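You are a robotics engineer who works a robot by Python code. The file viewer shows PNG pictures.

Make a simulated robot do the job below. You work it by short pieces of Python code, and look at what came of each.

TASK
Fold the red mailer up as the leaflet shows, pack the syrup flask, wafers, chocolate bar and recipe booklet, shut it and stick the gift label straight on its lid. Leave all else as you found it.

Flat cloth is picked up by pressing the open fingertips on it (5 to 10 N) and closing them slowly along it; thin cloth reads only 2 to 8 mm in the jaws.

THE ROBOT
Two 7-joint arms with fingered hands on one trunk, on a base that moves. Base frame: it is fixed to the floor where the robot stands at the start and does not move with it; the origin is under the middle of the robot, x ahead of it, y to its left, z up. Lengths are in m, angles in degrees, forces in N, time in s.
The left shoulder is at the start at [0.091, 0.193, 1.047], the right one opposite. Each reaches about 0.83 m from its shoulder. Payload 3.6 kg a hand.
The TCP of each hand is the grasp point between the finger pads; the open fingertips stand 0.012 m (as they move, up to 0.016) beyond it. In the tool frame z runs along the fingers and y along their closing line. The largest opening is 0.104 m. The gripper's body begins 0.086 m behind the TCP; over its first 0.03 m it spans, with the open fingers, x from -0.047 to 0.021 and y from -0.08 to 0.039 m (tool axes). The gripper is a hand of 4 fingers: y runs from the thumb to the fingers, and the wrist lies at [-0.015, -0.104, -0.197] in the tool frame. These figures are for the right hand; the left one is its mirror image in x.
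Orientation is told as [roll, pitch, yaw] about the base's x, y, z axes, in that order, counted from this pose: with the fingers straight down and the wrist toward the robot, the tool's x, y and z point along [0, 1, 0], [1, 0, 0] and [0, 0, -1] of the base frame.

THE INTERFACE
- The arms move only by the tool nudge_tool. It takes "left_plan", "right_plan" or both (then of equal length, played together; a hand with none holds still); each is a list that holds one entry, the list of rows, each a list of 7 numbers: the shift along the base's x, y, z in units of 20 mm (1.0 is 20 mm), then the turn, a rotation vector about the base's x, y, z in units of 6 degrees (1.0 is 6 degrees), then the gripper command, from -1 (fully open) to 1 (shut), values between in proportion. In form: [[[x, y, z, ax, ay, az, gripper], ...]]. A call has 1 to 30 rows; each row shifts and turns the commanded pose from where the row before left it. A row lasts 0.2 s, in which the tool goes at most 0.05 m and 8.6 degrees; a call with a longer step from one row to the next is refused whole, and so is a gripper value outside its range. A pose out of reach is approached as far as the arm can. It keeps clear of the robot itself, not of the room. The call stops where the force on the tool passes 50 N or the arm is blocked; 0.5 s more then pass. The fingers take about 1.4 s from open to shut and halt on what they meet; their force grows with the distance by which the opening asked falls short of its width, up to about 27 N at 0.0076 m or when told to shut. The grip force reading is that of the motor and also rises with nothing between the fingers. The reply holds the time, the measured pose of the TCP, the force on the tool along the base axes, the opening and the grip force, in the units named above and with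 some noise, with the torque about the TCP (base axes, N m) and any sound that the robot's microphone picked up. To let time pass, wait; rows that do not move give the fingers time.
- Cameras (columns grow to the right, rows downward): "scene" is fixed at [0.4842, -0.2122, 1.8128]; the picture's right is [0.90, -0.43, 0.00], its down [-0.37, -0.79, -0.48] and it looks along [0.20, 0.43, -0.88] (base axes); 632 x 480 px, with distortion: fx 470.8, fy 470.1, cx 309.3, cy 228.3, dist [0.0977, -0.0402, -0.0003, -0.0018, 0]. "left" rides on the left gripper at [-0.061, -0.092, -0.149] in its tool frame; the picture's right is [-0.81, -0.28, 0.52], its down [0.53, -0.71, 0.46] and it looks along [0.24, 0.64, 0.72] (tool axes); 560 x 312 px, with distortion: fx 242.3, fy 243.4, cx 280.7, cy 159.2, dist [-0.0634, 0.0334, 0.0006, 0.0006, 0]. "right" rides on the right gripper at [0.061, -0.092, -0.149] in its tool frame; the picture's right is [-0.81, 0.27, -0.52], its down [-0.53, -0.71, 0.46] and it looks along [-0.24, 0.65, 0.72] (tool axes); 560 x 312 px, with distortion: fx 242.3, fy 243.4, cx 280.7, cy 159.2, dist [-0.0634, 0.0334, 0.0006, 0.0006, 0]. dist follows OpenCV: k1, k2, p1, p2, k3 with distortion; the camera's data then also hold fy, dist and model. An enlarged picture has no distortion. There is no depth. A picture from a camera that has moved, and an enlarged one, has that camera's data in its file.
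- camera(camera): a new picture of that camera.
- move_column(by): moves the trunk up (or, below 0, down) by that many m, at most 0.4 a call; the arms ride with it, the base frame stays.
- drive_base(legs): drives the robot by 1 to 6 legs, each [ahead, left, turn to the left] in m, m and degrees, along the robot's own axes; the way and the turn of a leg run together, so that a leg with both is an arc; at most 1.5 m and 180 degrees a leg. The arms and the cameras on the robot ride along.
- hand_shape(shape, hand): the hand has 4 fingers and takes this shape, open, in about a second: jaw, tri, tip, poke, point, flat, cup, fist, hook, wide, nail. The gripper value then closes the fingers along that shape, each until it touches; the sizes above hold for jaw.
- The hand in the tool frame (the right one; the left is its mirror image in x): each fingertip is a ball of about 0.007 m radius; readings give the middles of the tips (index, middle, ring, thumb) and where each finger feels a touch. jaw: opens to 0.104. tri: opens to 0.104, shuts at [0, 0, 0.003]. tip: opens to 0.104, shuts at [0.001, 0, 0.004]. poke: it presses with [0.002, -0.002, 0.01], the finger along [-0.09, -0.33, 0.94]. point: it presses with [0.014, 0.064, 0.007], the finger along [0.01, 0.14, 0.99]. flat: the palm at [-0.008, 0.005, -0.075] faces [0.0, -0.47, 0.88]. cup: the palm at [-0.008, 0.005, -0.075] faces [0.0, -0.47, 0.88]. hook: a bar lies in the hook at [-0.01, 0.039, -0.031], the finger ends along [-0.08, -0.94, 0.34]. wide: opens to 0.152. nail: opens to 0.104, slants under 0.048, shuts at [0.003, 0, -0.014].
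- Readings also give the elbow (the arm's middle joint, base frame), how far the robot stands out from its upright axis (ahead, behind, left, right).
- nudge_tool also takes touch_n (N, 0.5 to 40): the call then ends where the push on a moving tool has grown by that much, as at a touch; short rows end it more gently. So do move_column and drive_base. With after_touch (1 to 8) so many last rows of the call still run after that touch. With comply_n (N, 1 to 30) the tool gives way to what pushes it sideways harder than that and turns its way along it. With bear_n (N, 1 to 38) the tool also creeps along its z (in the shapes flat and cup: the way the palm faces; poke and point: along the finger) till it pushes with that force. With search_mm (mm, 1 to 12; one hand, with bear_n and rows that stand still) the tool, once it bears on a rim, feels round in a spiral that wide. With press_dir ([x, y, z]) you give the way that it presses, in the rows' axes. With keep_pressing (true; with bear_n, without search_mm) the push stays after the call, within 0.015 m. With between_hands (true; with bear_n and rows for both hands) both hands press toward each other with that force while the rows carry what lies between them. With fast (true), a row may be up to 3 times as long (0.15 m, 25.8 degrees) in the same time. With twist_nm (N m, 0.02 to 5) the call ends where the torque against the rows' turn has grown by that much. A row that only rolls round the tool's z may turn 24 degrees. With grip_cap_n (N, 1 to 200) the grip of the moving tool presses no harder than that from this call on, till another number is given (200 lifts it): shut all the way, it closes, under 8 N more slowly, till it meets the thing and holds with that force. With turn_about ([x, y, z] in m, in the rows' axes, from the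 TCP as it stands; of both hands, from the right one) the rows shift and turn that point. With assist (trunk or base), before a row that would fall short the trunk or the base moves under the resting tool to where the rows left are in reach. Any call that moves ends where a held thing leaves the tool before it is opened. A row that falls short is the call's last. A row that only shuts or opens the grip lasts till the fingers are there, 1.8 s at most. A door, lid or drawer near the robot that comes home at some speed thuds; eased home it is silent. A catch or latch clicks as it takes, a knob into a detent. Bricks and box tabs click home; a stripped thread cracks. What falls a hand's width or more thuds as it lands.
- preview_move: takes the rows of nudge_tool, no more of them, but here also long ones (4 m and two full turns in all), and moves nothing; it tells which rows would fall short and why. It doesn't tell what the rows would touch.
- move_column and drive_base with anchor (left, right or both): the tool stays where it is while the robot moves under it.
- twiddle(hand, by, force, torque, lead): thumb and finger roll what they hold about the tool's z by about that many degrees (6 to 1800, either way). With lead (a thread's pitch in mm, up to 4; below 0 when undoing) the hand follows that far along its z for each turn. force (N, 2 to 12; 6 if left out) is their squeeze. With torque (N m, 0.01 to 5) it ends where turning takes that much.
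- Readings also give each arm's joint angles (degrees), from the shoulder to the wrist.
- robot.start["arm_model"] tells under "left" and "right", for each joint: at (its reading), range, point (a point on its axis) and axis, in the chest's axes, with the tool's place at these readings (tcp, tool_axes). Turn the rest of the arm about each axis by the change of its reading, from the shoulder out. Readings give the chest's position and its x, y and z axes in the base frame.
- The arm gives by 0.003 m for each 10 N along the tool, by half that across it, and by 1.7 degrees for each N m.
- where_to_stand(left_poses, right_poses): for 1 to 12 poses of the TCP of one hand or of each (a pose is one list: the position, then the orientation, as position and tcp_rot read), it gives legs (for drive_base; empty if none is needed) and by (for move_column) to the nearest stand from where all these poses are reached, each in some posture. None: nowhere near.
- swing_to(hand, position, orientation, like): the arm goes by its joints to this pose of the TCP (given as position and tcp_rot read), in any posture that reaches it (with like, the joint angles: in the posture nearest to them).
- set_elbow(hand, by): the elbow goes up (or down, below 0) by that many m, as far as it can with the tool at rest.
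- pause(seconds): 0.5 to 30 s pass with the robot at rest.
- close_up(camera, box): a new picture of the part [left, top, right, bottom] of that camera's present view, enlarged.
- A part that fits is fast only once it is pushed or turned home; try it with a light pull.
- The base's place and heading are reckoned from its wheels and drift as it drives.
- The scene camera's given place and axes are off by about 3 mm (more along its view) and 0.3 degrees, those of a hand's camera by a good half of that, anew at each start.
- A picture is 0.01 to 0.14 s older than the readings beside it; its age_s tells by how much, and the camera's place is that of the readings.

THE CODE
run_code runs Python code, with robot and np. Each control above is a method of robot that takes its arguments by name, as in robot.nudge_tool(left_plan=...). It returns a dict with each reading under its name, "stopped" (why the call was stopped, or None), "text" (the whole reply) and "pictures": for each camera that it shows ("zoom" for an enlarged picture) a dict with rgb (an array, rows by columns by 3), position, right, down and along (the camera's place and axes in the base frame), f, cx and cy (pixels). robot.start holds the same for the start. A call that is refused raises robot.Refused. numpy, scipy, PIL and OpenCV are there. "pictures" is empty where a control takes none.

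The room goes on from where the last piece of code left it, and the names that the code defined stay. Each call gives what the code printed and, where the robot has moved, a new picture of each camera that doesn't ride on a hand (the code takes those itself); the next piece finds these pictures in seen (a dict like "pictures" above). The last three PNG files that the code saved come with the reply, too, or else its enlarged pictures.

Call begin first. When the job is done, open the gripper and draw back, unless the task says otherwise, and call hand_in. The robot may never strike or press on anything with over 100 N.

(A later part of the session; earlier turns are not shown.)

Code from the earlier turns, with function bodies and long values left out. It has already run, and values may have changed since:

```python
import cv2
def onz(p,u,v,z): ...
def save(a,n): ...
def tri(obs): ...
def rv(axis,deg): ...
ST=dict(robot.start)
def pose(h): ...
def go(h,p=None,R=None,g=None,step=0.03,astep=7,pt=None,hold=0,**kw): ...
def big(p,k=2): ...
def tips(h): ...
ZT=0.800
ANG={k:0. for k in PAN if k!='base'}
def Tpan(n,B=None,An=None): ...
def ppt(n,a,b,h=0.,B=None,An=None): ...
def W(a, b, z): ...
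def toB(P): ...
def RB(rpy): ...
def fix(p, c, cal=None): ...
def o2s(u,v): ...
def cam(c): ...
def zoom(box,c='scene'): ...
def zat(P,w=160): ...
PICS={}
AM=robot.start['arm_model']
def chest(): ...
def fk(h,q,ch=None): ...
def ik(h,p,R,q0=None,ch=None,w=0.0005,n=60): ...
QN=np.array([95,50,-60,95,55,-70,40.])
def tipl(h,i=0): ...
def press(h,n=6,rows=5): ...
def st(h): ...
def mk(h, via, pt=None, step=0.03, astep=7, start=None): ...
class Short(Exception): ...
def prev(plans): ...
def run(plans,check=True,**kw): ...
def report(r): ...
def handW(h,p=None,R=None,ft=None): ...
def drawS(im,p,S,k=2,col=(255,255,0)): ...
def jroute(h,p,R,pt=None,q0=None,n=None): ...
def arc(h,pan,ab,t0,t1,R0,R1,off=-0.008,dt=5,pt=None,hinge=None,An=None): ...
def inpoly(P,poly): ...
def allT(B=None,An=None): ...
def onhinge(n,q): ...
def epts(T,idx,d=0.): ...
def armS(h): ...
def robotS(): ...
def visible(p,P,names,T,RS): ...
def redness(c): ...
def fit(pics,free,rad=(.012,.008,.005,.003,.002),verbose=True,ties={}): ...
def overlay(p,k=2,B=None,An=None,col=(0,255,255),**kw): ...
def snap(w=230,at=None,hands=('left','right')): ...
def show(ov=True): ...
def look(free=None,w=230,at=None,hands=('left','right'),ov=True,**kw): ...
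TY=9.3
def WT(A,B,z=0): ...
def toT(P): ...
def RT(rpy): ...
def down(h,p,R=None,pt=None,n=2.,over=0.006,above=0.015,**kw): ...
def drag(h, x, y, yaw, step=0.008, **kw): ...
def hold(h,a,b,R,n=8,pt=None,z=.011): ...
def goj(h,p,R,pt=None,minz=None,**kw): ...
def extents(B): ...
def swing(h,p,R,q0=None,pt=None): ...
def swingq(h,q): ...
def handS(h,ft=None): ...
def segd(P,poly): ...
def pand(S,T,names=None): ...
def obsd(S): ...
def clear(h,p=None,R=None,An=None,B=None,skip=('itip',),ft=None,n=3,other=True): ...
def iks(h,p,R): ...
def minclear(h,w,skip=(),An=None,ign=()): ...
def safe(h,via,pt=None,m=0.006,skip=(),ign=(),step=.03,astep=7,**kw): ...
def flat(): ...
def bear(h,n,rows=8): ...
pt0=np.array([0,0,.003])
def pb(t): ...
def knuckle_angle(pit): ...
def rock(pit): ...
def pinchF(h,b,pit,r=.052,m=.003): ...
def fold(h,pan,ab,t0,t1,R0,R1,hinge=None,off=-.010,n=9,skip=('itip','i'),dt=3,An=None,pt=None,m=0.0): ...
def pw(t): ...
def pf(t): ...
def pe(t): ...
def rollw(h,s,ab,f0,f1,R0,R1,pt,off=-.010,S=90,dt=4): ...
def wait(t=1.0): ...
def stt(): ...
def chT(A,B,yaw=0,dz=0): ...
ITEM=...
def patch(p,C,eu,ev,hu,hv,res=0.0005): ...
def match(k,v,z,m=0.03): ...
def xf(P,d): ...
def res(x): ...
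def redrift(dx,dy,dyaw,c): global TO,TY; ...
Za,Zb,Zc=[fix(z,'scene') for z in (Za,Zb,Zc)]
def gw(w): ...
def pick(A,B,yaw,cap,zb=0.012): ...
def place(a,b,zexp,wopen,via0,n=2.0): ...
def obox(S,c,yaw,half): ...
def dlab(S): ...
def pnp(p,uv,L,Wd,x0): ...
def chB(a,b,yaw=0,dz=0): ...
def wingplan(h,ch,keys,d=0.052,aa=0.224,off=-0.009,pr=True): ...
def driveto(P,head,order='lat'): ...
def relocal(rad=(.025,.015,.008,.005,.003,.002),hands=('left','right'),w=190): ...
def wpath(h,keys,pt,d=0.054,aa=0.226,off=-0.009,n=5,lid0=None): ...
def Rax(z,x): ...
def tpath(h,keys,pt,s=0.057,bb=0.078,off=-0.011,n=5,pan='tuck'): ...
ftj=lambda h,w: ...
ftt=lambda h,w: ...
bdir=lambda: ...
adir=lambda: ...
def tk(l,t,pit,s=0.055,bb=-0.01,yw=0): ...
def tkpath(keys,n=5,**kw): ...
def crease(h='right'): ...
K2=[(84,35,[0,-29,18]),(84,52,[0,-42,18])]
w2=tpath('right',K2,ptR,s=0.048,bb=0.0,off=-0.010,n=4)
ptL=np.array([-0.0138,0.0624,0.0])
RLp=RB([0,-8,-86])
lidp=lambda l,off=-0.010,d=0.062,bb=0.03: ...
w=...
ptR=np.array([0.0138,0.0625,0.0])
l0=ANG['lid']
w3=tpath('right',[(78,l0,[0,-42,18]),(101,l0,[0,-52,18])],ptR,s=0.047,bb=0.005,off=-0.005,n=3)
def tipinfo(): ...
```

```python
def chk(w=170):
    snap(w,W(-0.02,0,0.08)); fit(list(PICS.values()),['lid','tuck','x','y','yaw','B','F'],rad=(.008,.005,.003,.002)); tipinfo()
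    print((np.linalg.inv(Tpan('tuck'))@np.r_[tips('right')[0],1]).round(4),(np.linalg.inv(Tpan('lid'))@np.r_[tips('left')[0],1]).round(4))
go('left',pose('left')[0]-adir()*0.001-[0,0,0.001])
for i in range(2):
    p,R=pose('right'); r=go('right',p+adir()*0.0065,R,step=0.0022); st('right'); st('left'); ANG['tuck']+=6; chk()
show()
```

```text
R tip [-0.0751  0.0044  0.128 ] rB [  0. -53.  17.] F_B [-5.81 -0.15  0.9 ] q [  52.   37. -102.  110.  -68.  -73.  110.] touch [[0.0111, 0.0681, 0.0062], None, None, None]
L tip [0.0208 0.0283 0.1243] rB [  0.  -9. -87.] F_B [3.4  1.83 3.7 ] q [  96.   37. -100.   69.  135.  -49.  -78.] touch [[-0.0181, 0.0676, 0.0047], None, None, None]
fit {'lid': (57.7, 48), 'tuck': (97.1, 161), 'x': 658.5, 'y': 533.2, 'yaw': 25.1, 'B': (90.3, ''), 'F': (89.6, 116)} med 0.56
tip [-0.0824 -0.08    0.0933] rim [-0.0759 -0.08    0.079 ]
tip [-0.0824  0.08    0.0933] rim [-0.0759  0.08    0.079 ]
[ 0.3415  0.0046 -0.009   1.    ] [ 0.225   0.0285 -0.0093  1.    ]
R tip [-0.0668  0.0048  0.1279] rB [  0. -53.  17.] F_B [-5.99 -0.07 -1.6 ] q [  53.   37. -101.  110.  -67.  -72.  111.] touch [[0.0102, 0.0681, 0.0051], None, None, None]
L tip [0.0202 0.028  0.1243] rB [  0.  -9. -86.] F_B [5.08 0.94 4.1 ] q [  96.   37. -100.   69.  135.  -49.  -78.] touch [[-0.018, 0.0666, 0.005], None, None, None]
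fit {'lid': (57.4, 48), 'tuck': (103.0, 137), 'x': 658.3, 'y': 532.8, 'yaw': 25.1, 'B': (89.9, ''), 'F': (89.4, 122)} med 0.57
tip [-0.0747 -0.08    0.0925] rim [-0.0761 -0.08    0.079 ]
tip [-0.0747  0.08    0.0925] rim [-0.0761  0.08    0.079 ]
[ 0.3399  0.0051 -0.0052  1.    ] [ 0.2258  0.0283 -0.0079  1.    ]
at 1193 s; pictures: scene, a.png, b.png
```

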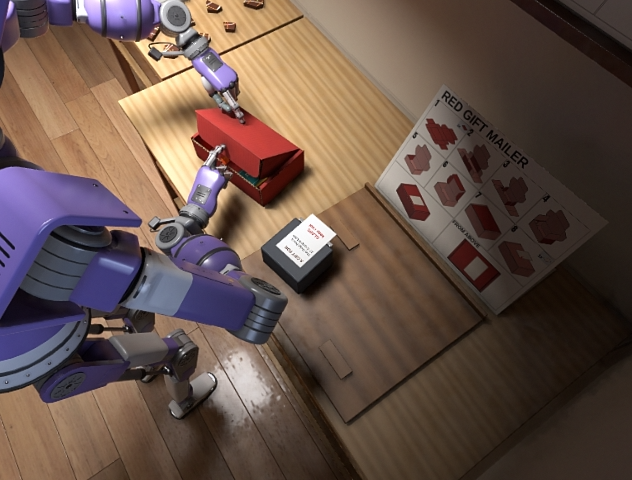

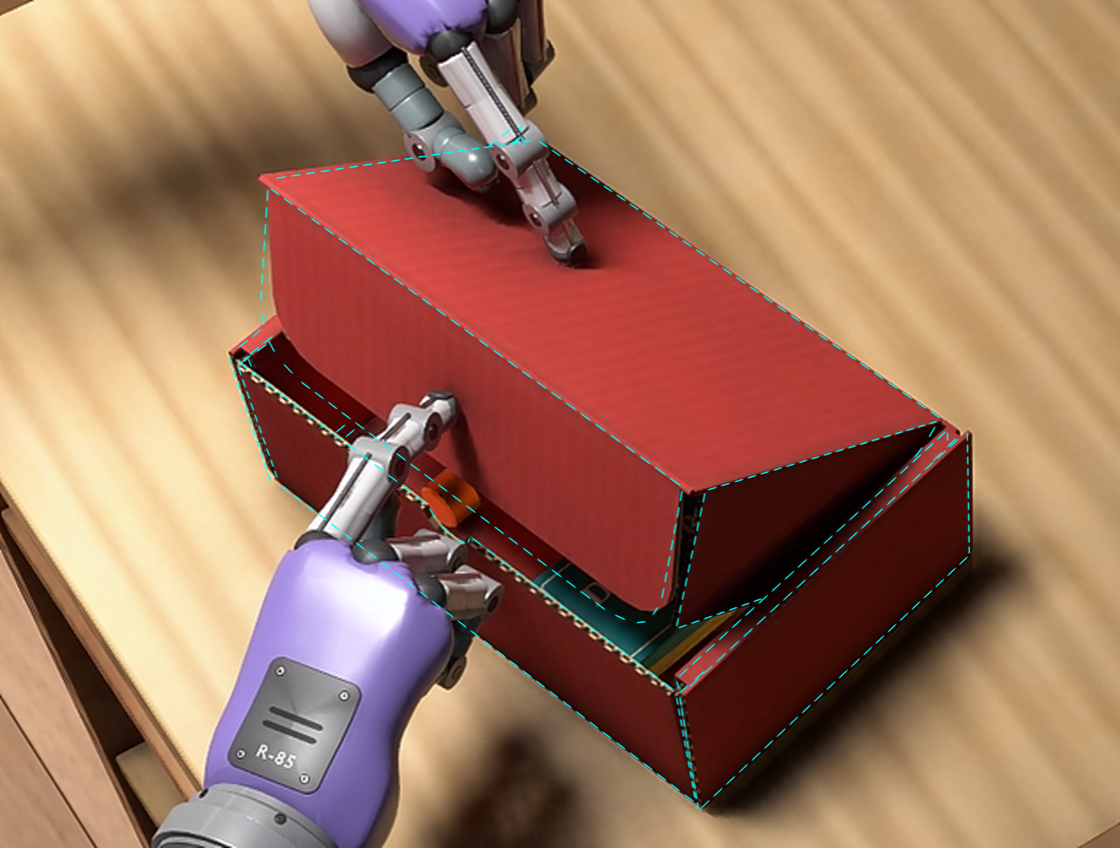

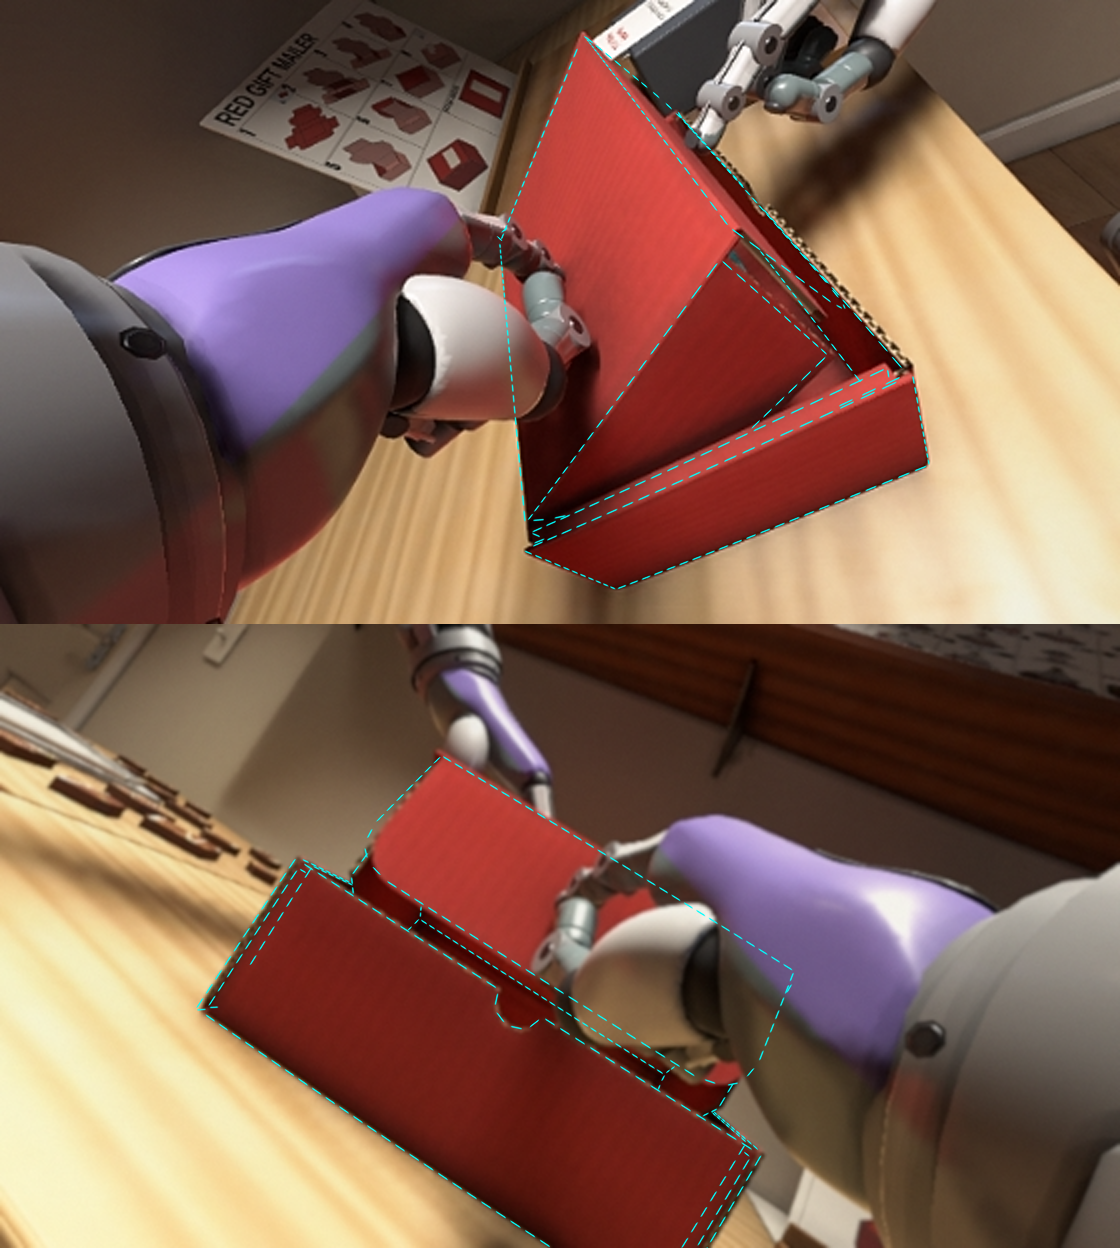

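```python
ANG['tuck']=109; fit(list(PICS.values()),['lid','tuck'],rad=(.005,.003,.002,.002)); tipinfo()
hg=ppt('lid',0.1543,0,0)
def abouth(h,pt,dl,n,extra=np.zeros(3),turn=0.0):
    p,R=pose(h);t=p+R@pt;w=[]
    for i in range(1,n+1):
        Q=rv(-bdir(),dl*i/n);R2=rv(-bdir(),turn*i/n)@R;w.append((hg+Q@(t-hg)+extra*i/n-R2@pt,R2,None))
    return w
wl=abouth('left',ptL,13,8); wr=abouth('right',ptR,13,8,extra=-adir()*0.002,turn=4)
print(clear('right',wr[-1][0],wr[-1][1],An=dict(ANG,lid=ANG['lid']+13,tuck=ANG['tuck']-3),n=4))
r=run({'left':wl,'right':wr},touch_n=8); st('right'); st('left'); ANG['lid']+=13; ANG['tuck']-=3; chk(); show()
```

```text
fit {'lid': (57.2, 48), 'tuck': (109.0, 162)} med 0.51
tip [-0.0675 -0.08    0.0906] rim [-0.0761 -0.08    0.079 ]
tip [-0.0675  0.08    0.0906] rim [-0.0761  0.08    0.079 ]
F/m:19 tuck/i:23 lid/i:33 table/flange:39
R tip [-0.0754  0.0063  0.0958] rB [ -2. -56.  19.] F_B [-3.65 -0.72 -2.5 ] q [  49.   33. -102.   99.  -75.  -74.  118.] touch [[0.0101, 0.0692, 0.0047], None, None, None]
L tip [0.0124 0.0277 0.1103] rB [  0.  -9. -87.] F_B [3.23 1.24 4.7 ] q [  95.   38. -102.   71.  136.  -47.  -80.] touch [[-0.0173, 0.0645, 0.0046], None, None, None]
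fit {'lid': (68.4, 34), 'tuck': (108.5, 130), 'x': 658.5, 'y': 532.8, 'yaw': 25.0, 'B': (91.3, ''), 'F': (89.9, 122)} med 0.52
tip [-0.0691 -0.08    0.0591] rim [-0.0755 -0.08    0.079 ]
tip [-0.0691  0.08    0.0591] rim [-0.0755  0.08    0.079 ]
[ 0.3396  0.0062 -0.0087  1.    ] [ 0.2237  0.0278 -0.0077  1.    ]
at 1195 s; pictures: scene, a.png, b.png
```

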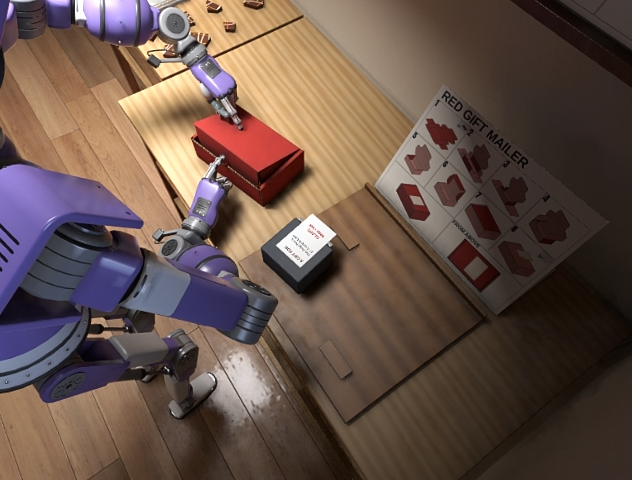

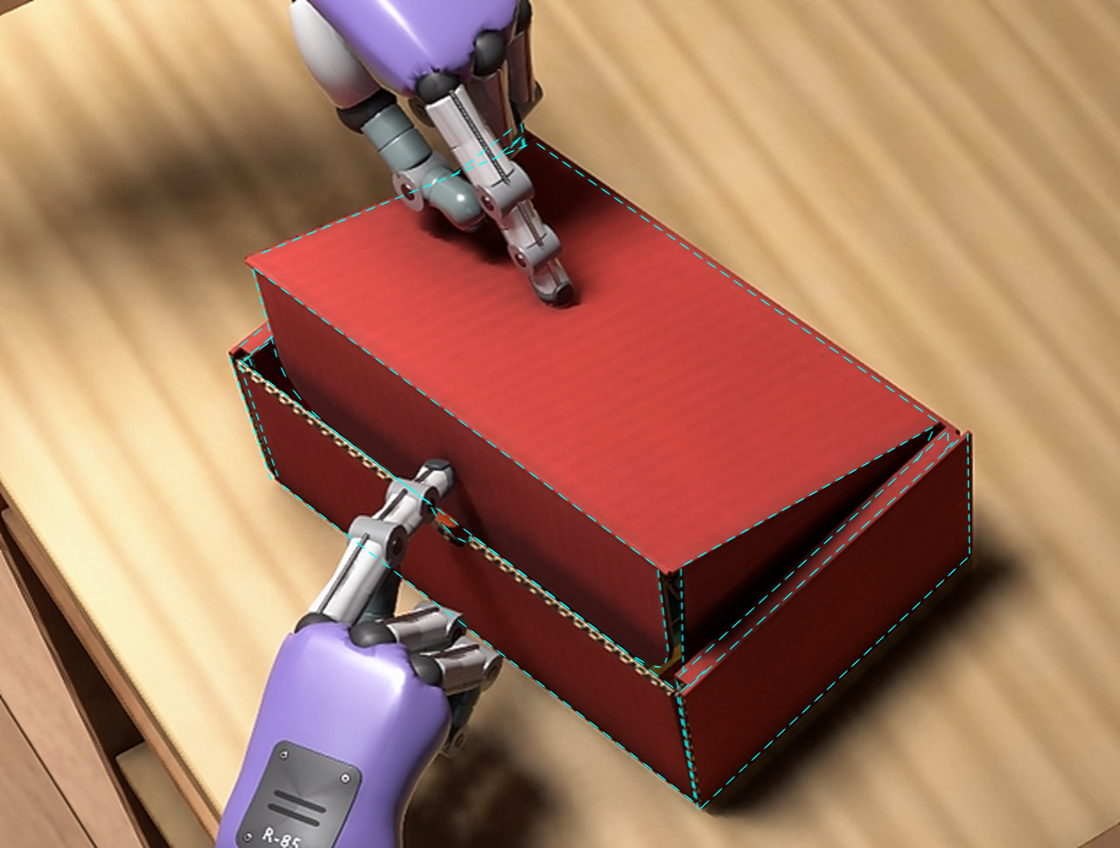

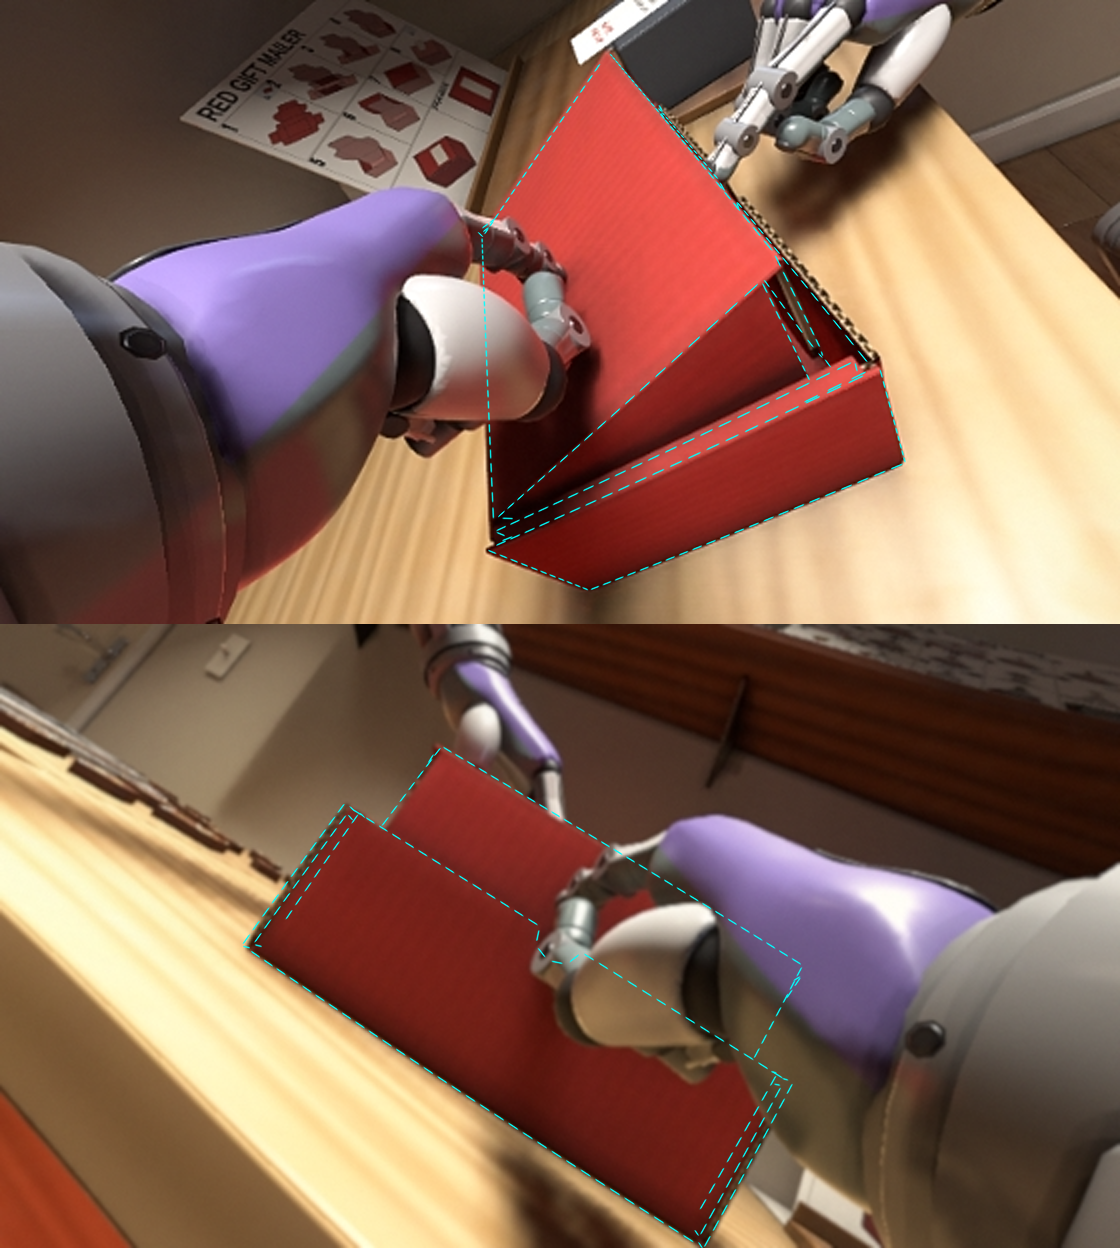

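```python
p,R=pose('right'); go('right',p-adir()*0.025+[0,0,0.004],R,step=0.004); st('left')
ANG['tuck']-=5
wl=abouth('left',ptL,12,8); r=run({'left':wl},touch_n=12); st('left'); ANG['lid']+=11; ANG['tuck']-=6; chk(); show()
```

```text
L tip [0.0091 0.0293 0.1083] rB [  0.  -8. -87.] F_B [1.69 1.97 2.7 ] q [  95.   38. -102.   71.  136.  -47.  -80.] touch [[-0.0153, 0.0629, 0.0065], None, None, None]
L tip [0.0054 0.0282 0.0947] rB [  0.  -8. -87.] F_B [ 0.16 -1.07  2.3 ] q [  93.   38. -102.   70.  135.  -46.  -81.] touch [[-0.0148, 0.0614, 0.0051], None, None, None]
fit {'lid': (80.5, 2), 'tuck': (87.8, 113), 'x': 658.6, 'y': 532.6, 'yaw': 25.0, 'B': (91.8, ''), 'F': (89.8, 99)} med 0.5
tip [-0.0878 -0.08    0.0281] rim [-0.0756 -0.08    0.079 ]
tip [-0.0878  0.08    0.0281] rim [-0.0756  0.08    0.079 ]
[ 0.3076  0.0058 -0.0237  1.    ] [ 0.2242  0.0284 -0.0065  1.    ]
at 1198 s; pictures: scene, a.png, b.png
```

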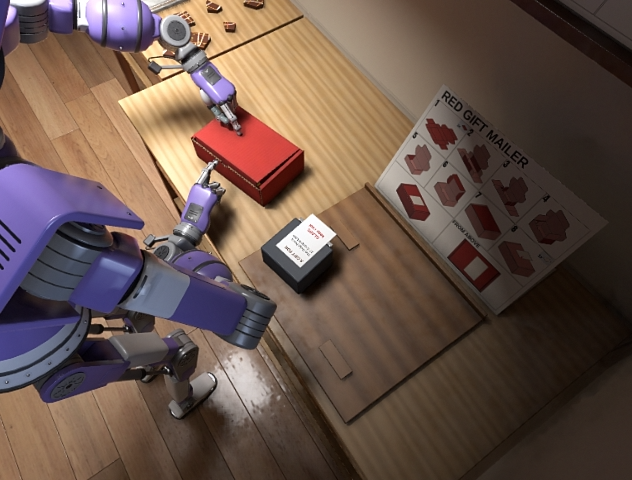

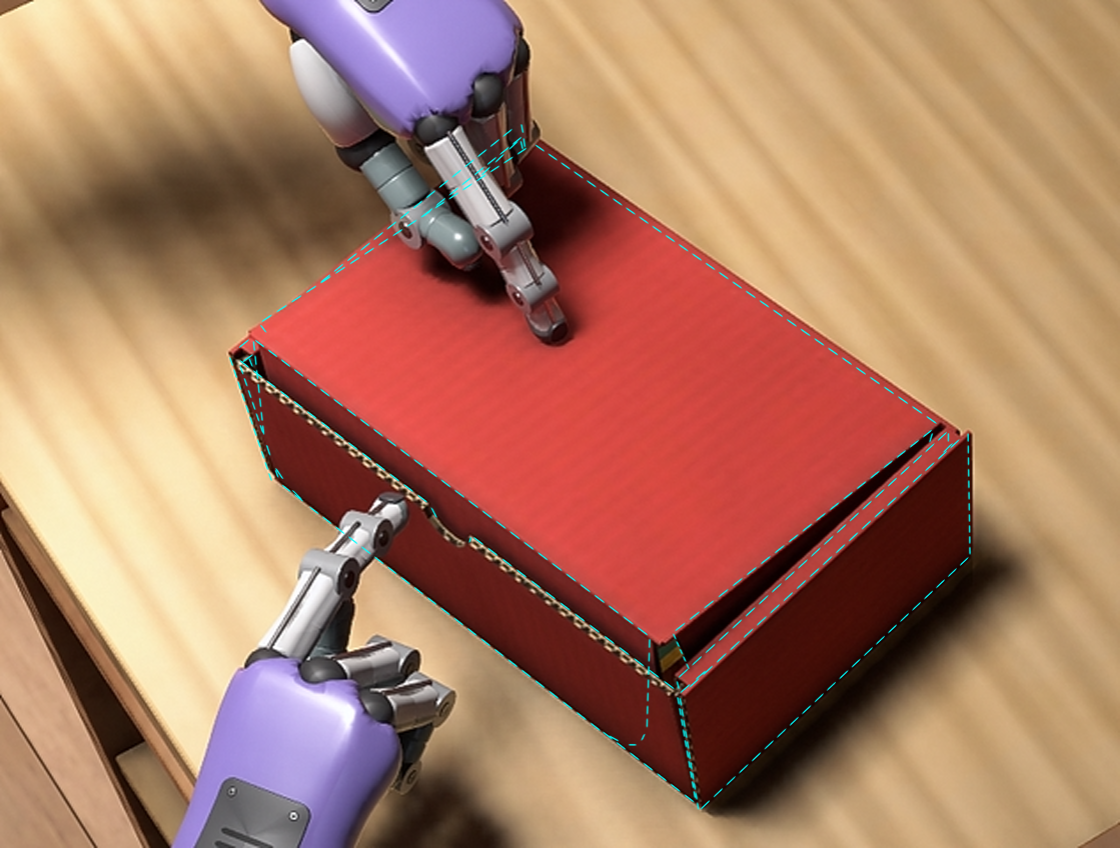

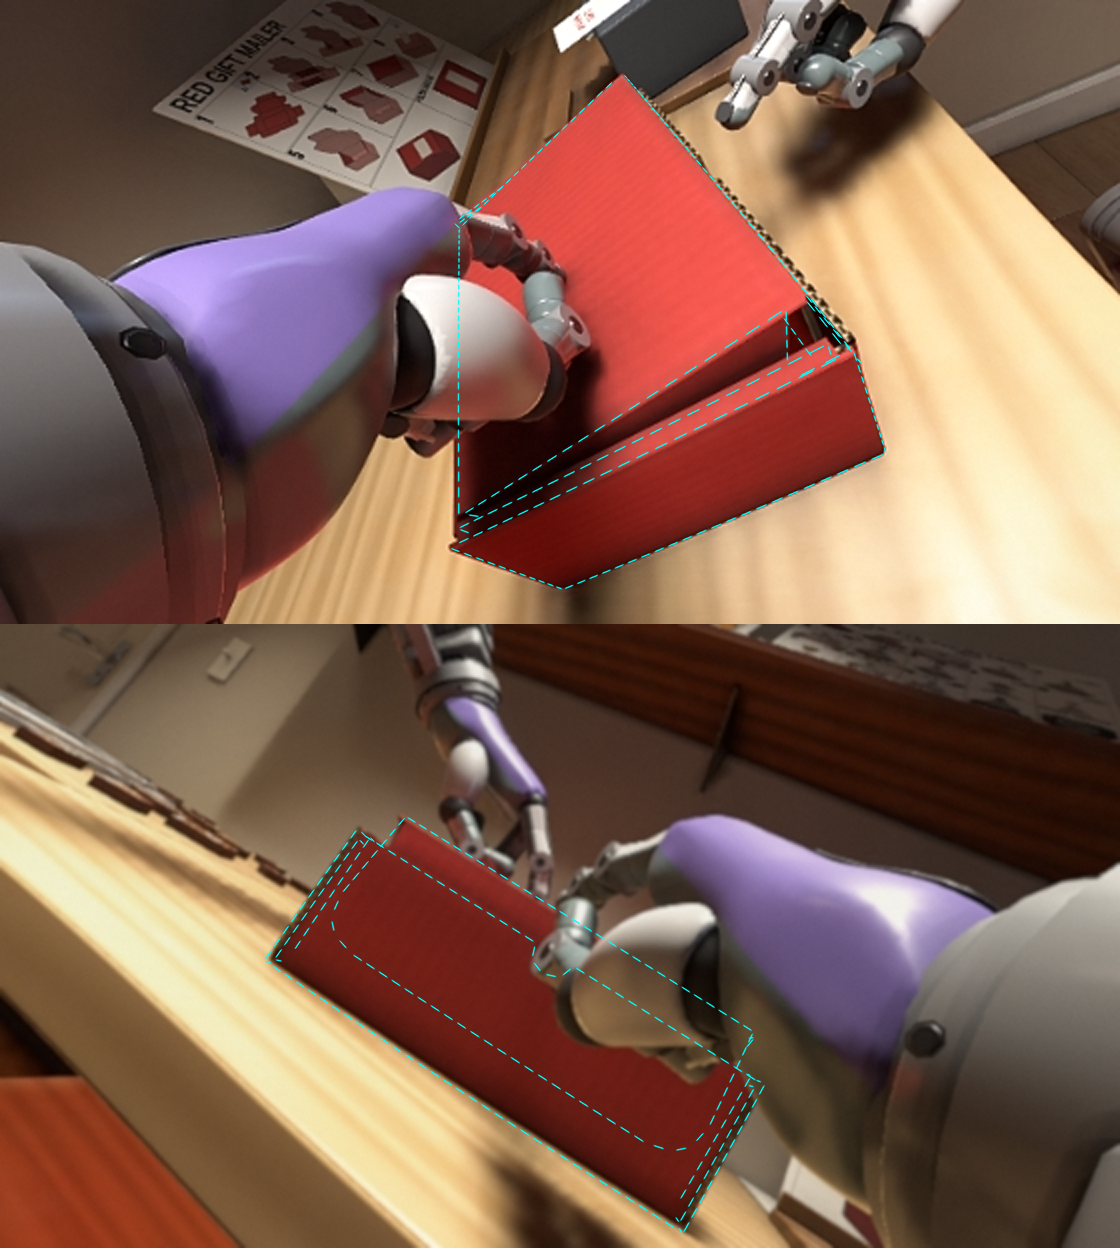

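```python
ANG.update(tuck=97,B=90,lid=82.3)
Rr=RB([0,-12,25])
safe('right',[(W(-0.10,-0.01,0.125),RB([0,-45,20])),(W(-0.058,-0.03,0.135),Rr)],pt=ptR,m=0.006)
go('right',W(-0.058,-0.03,0.112),Rr,pt=ptR,step=0.008)
r=go('right',W(-0.058,-0.03,0.080),Rr,pt=ptR,step=0.002,touch_n=6); st('right'); st('left'); print(r.get('heard'))
wait(0.5); print(ST['right_mean force'])
ANG.update(lid=90,tuck=90)
look(None,w=170,at=W(-0.02,0.0,0.08),ov=False)
```

```text
R tip [-0.0574 -0.0284  0.083 ] rB [  0. -12.  25.] F_B [-2.59 -0.34  4.6 ] q [ 73.  49. -99. 125.  -0. -56.  79.] touch [[0.0135, 0.0617, 0.0054], None, None, None]
L tip [0.0057 0.028  0.0927] rB [  0.  -8. -87.] F_B [-0.08 -0.18  0.2 ] q [  93.   37. -102.   70.  135.  -46.  -81.] touch None
None
[-0.92, -1.1, 4.69]
at 1206 s; pictures: scene, a.png, b.png
```

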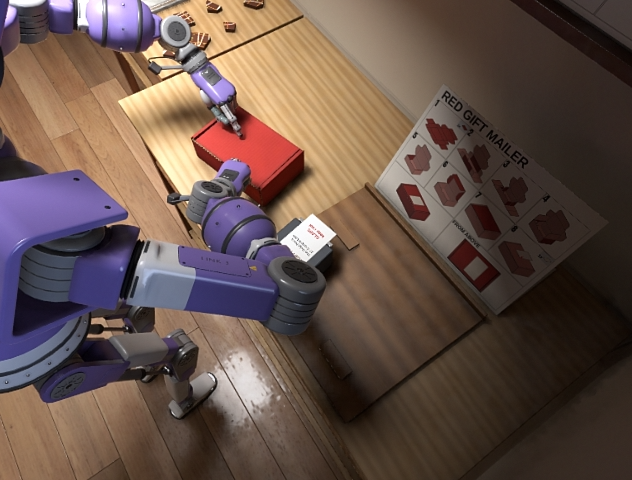

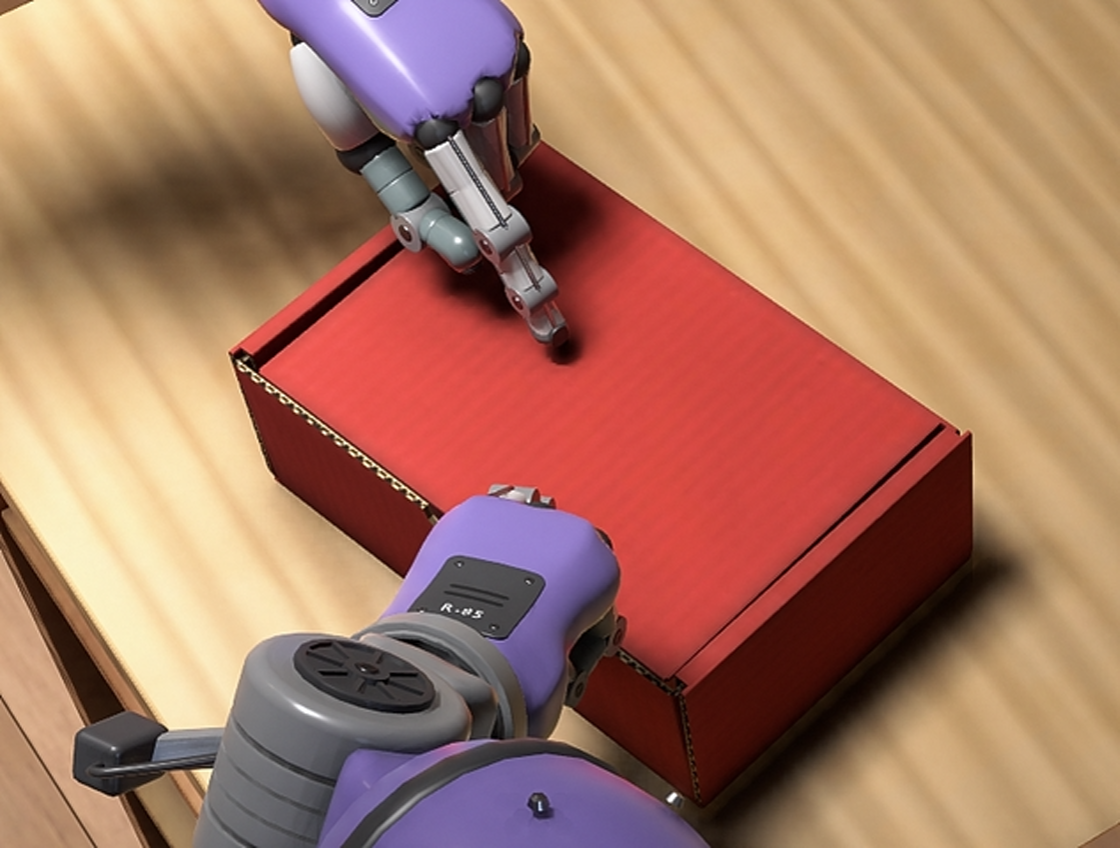

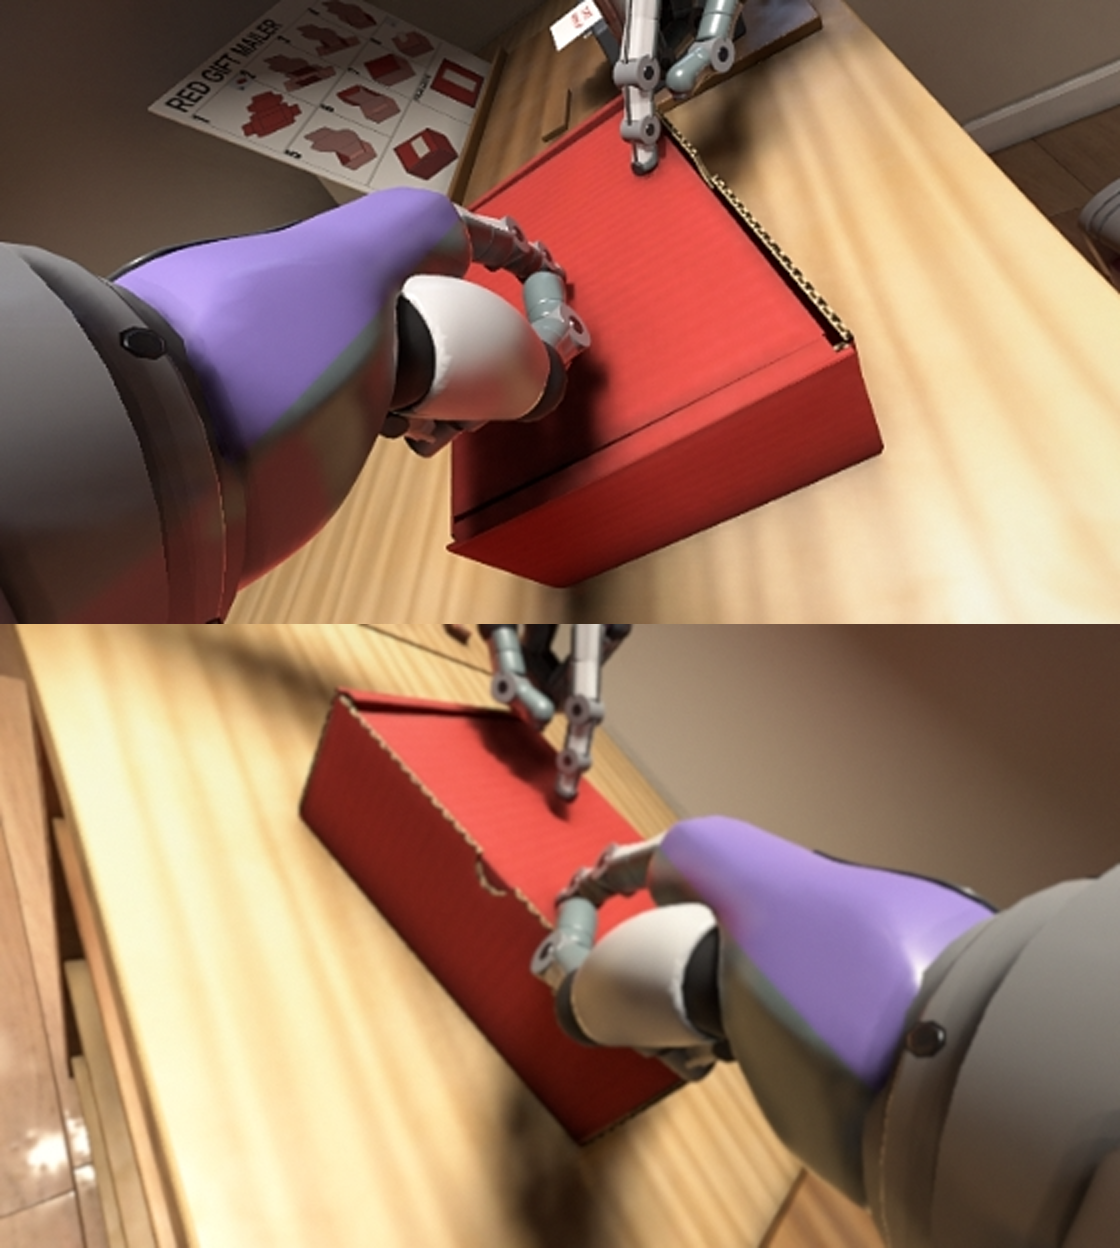

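```python
p,R=pose('left'); go('left',p+[0,0,0.03],R,step=0.015)
p,R=pose('right'); go('right',p+[0,0,0.03],R,step=0.005)
safe('left',[(W(-0.02,0.17,0.16),RB([0,-15,-65]))],pt=ptL,m=0.008)
safe('right',[(W(-0.07,-0.17,0.17),RB([0,-20,35]))],pt=ptR,m=0.008)
wait(3)
look(['lid','x','y','yaw'],w=170,at=W(-0.0,0.0,0.06),rad=(.006,.004,.003,.002),ov=False)
```

```text
fit {'lid': (91.8, 77), 'x': 658.5, 'y': 532.7, 'yaw': 24.9} med 0.43
at 1215 s; pictures: scene, a.png, b.png
```

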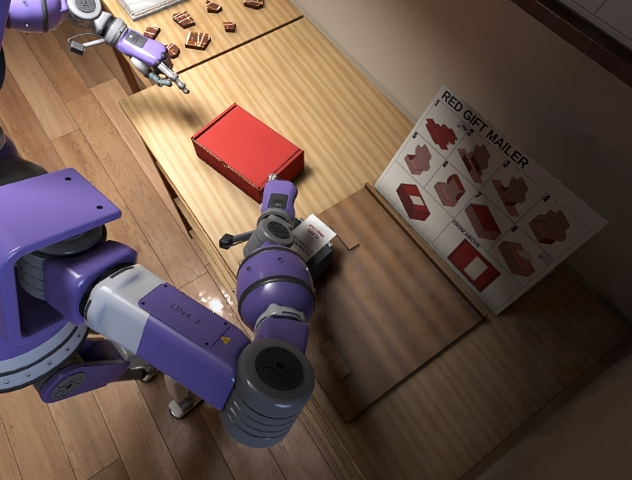

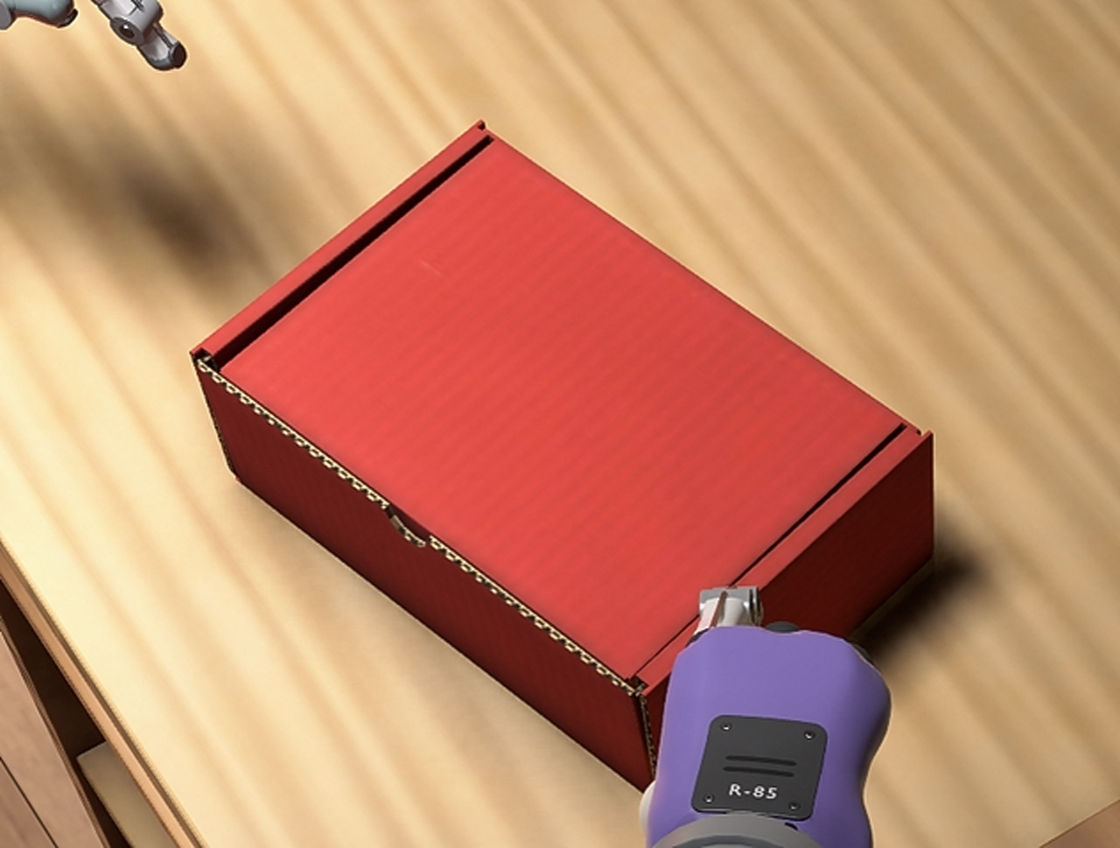

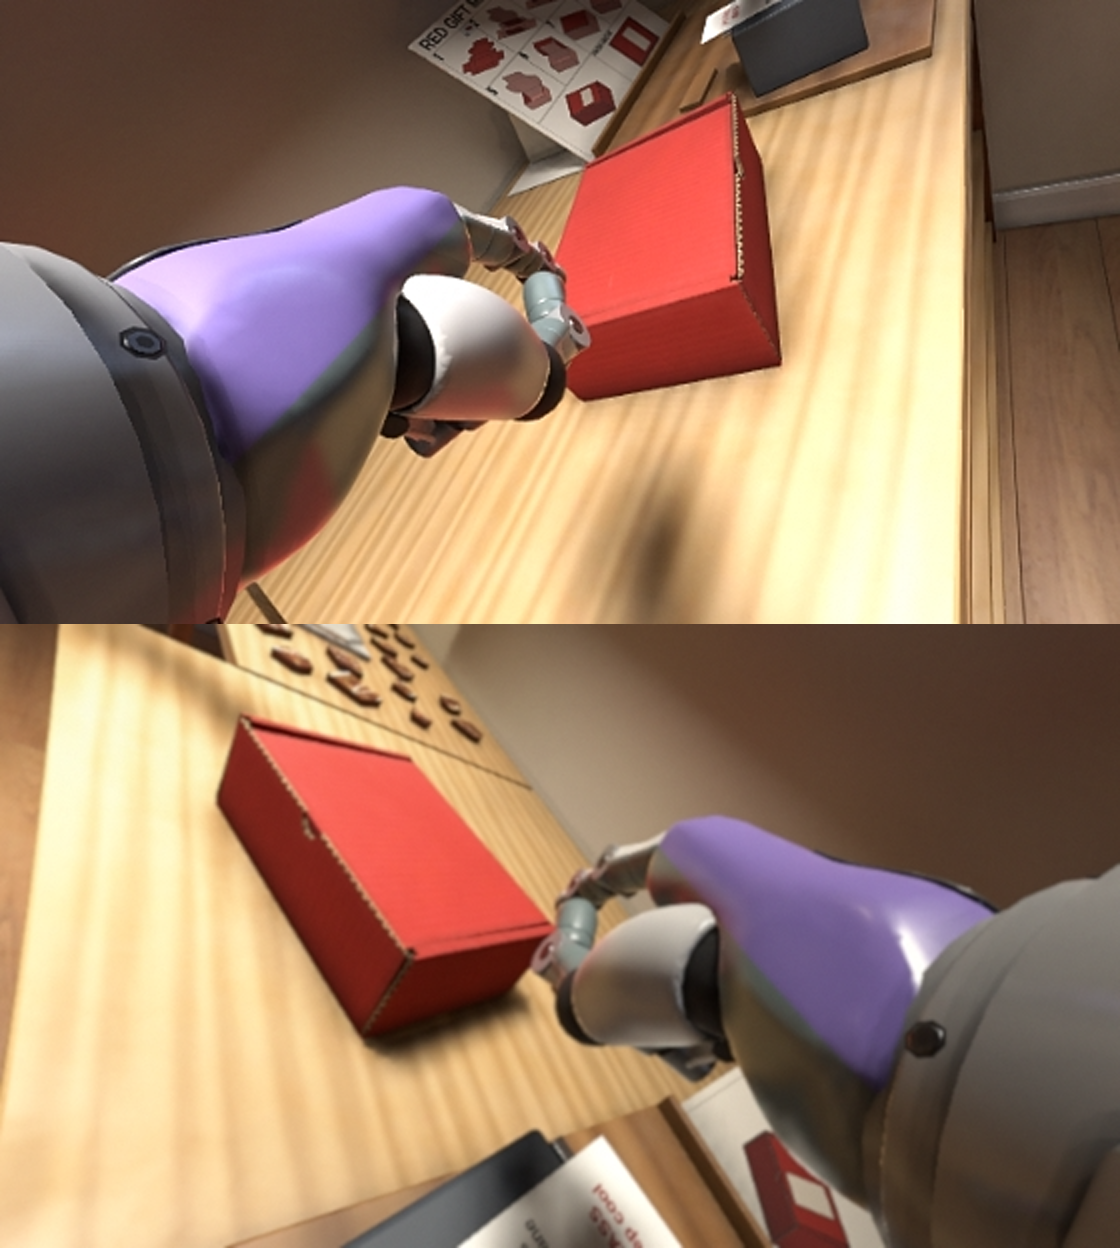

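```python
z1=zoom([415,225,560,335]); 
z2=fix(robot.close_up(camera='left',box=[335,0,455,67])['pictures']['zoom'],'left')
# rectify the leaflet
s=cam('scene')
save(np.clip(z1['rgb']*2.0,0,255),'a.png'); save(cv2.resize(z2['rgb'],None,fx=2,fy=2,interpolation=cv2.INTER_CUBIC),'b.png')
```

```text
at 1215 s; pictures: a.png, b.png
```

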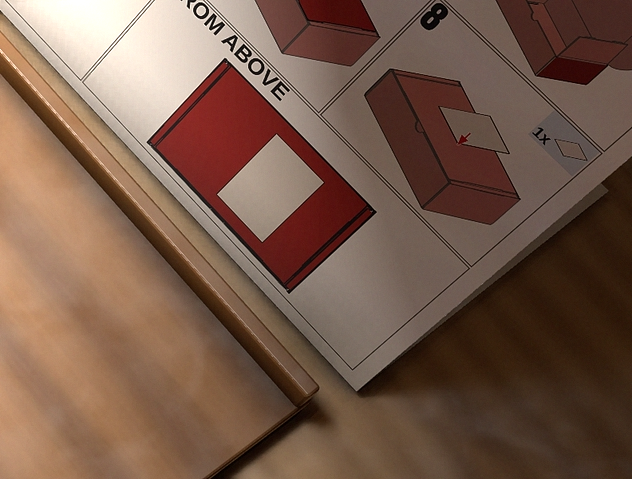

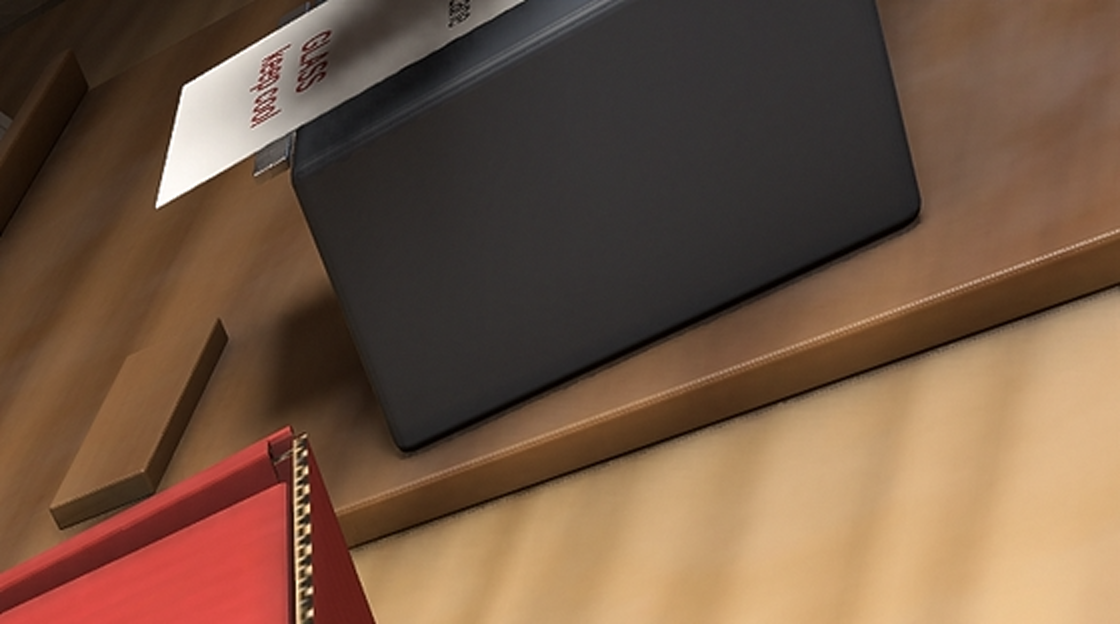

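```python
z1=zoom([445,235,505,300]); save(np.clip(z1['rgb']*2.0,0,255),'a.png'); print(z1['rgb'].shape)
H=cv2.getPerspectiveTransform(np.float32([(226,59),(376,211),(290,292),(148,143)]),np.float32([(0.119,0.078),(-0.119,0.078),(-0.119,-0.078),(0.119,-0.078)]))
L=cv2.perspectiveTransform(np.float32([[(277,135),(323,180),(264,242),(217,194)]]),H)[0]; print(L.round(4),L.mean(0))
Za=fix(Za,'scene')
for (us,vs),(uh,vh) in [((278,89),(156/2,207/2)),((394,187),(183/2,85/2))]:
    X,e=tri([(Za,us,vs),(z2,uh,vh)]);print(toT(X).round(4),e)
for (us,vs),(uh,vh) in [((225,106),(255/2,168/2))]:
    X,e=tri([(Za,us,vs),(z2,uh,vh)]);print('bar',toT(X).round(4),e)
for u,v_ in [(403,452),(920,215)]: print('foot',toT(onz(z2,u/2,v_/2,ZT+0.012)).round(4))
```

```text
(479, 632, 3)
[[ 0.0172  0.0557]
 [-0.0545  0.0574]
 [-0.058  -0.0564]
 [ 0.0189 -0.0575]] [-0.0191 -0.0002]
[ 0.2191 -0.371   0.0861] [0.3, 0.3]
[ 0.2338 -0.445   0.0864] [0.4, 0.4]
bar [ 0.1927 -0.3649  0.0864] [0.1, 0.1]
foot [ 0.1832 -0.3587  0.012 ]
foot [ 0.0778 -0.3801  0.012 ]
at 1215 s; pictures: a.png
```

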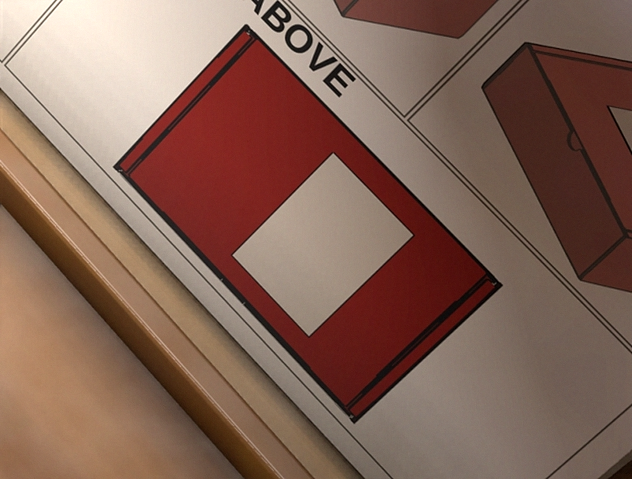

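```python
LZ=0.0863
LC=np.array([toT(onz(Za,u,w,ZT+LZ)) for u,w in ITEM['lab'][1]]); print(LC.round(4))
LY=np.degrees(np.arctan2(*((LC[0]-LC[3]+LC[1]-LC[2])[[1,0]]))); LE=(LC[0]+LC[1])/2; print(LY,LE)
uL=np.array([np.cos(np.radians(LY)),np.sin(np.radians(LY)),0]); vL=np.array([-uL[1],uL[0],0])
def Rup(zyawT,tilt=0):
    z=rv([0,0,1],TY+zyawT)@np.array([1.,0,0]);y=np.array([0,0,-1.]);R=np.stack([np.cross(y,z),y,z],1);return rv(R[:,0],tilt)@R
print(ST['trunk travel left (down, up)'],toT(ST['chest position']),ST['chest axes'])
rng=np.random.default_rng(0)
def allik(h,p,R,ch,n=10):
    rg=np.array(AM[h]['range']);out=[]
    for i in range(n):
        q0=QN+rng.normal(0,1,7)*[25,25,40,20,90,60,100] if i else QN
        q,e,a_,pts=ik(h,p,R,np.clip(q0,rg[:,0]+5,rg[:,1]-5),ch,n=45)
        if e<.001 and a_<.5: out.append((round(float(np.minimum(q-rg[:,0],rg[:,1]-q).min())),q.round().astype(int).tolist(),toT(pts[3]).round(2).tolist()))
    return sorted(out,reverse=True)
import time;t0=time.time()
for h,sg,Bs_ in (('right',-1,(-0.35,-0.5,-0.65)),('left',1,(-0.45,-0.3,-0.15))):
  for al in (35,55):
    P=WT(*(LE-uL*0.011+vL*sg*0.022)); R=Rup(LY+180+sg*al)
    for B_ in Bs_:
        o=allik(h,P-R@pt0,R,chT(-0.25,B_,0) if False else (lambda rp:(WT(-0.25,B_,-ZT)+rv([0,0,1],TY-rp[2])@(chest()[0]-[rp[0],rp[1],0]),rv([0,0,1],TY-rp[2])@chest()[1]))(ST['robot x, y, heading']),n=6)
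        print(h,al,B_,o[:2])
print(time.time()-t0)
```

```text
[[ 0.2187 -0.3713  0.0863]
 [ 0.2335 -0.4451  0.0863]
 [ 0.1224 -0.4676  0.0863]
 [ 0.1078 -0.3936  0.0863]]
11.418748419705398 [ 0.2261 -0.4082  0.0863]
[-0.483, 0.053] [-0.2662 -0.2394  0.4637] [[0.8653, 0.3894, -0.3156], [-0.4103, 0.9119, 0.0], [0.2878, 0.1295, 0.9489]]
right 35 -0.35 []
right 35 -0.5 []
right 35 -0.65 []
right 55 -0.35 []
right 55 -0.5 []
right 55 -0.65 []
left 35 -0.45 []
left 35 -0.3 []
left 35 -0.15 []
left 55 -0.45 [(37, [73, 32, -75, 55, 122, -78, 73], [0.02, -0.12, 0.3]), (37, [73, 32, -75, 55, 122, -78, 73], [0.02, -0.12, 0.3])]
left 55 -0.3 [(37, [70, 14, -66, 53, 107, -73, 86], [0.04, -0.06, 0.27]), (35, [66, 12, -56, 53, 99, -77, 87], [0.03, -0.07, 0.26])]
left 55 -0.15 []
2.073014974594116
at 1215 s; pictures: none, as the robot has not moved
```

```python
import inspect
s=cam('scene'); save(big(s['rgb'],2) if False else s['rgb'],'scene.png')
z=zat(WT(0.17,-0.42,0.08),130); save(z['rgb'],'z.png')
```

```text
at 1215 s; pictures: scene.png, z.png
```

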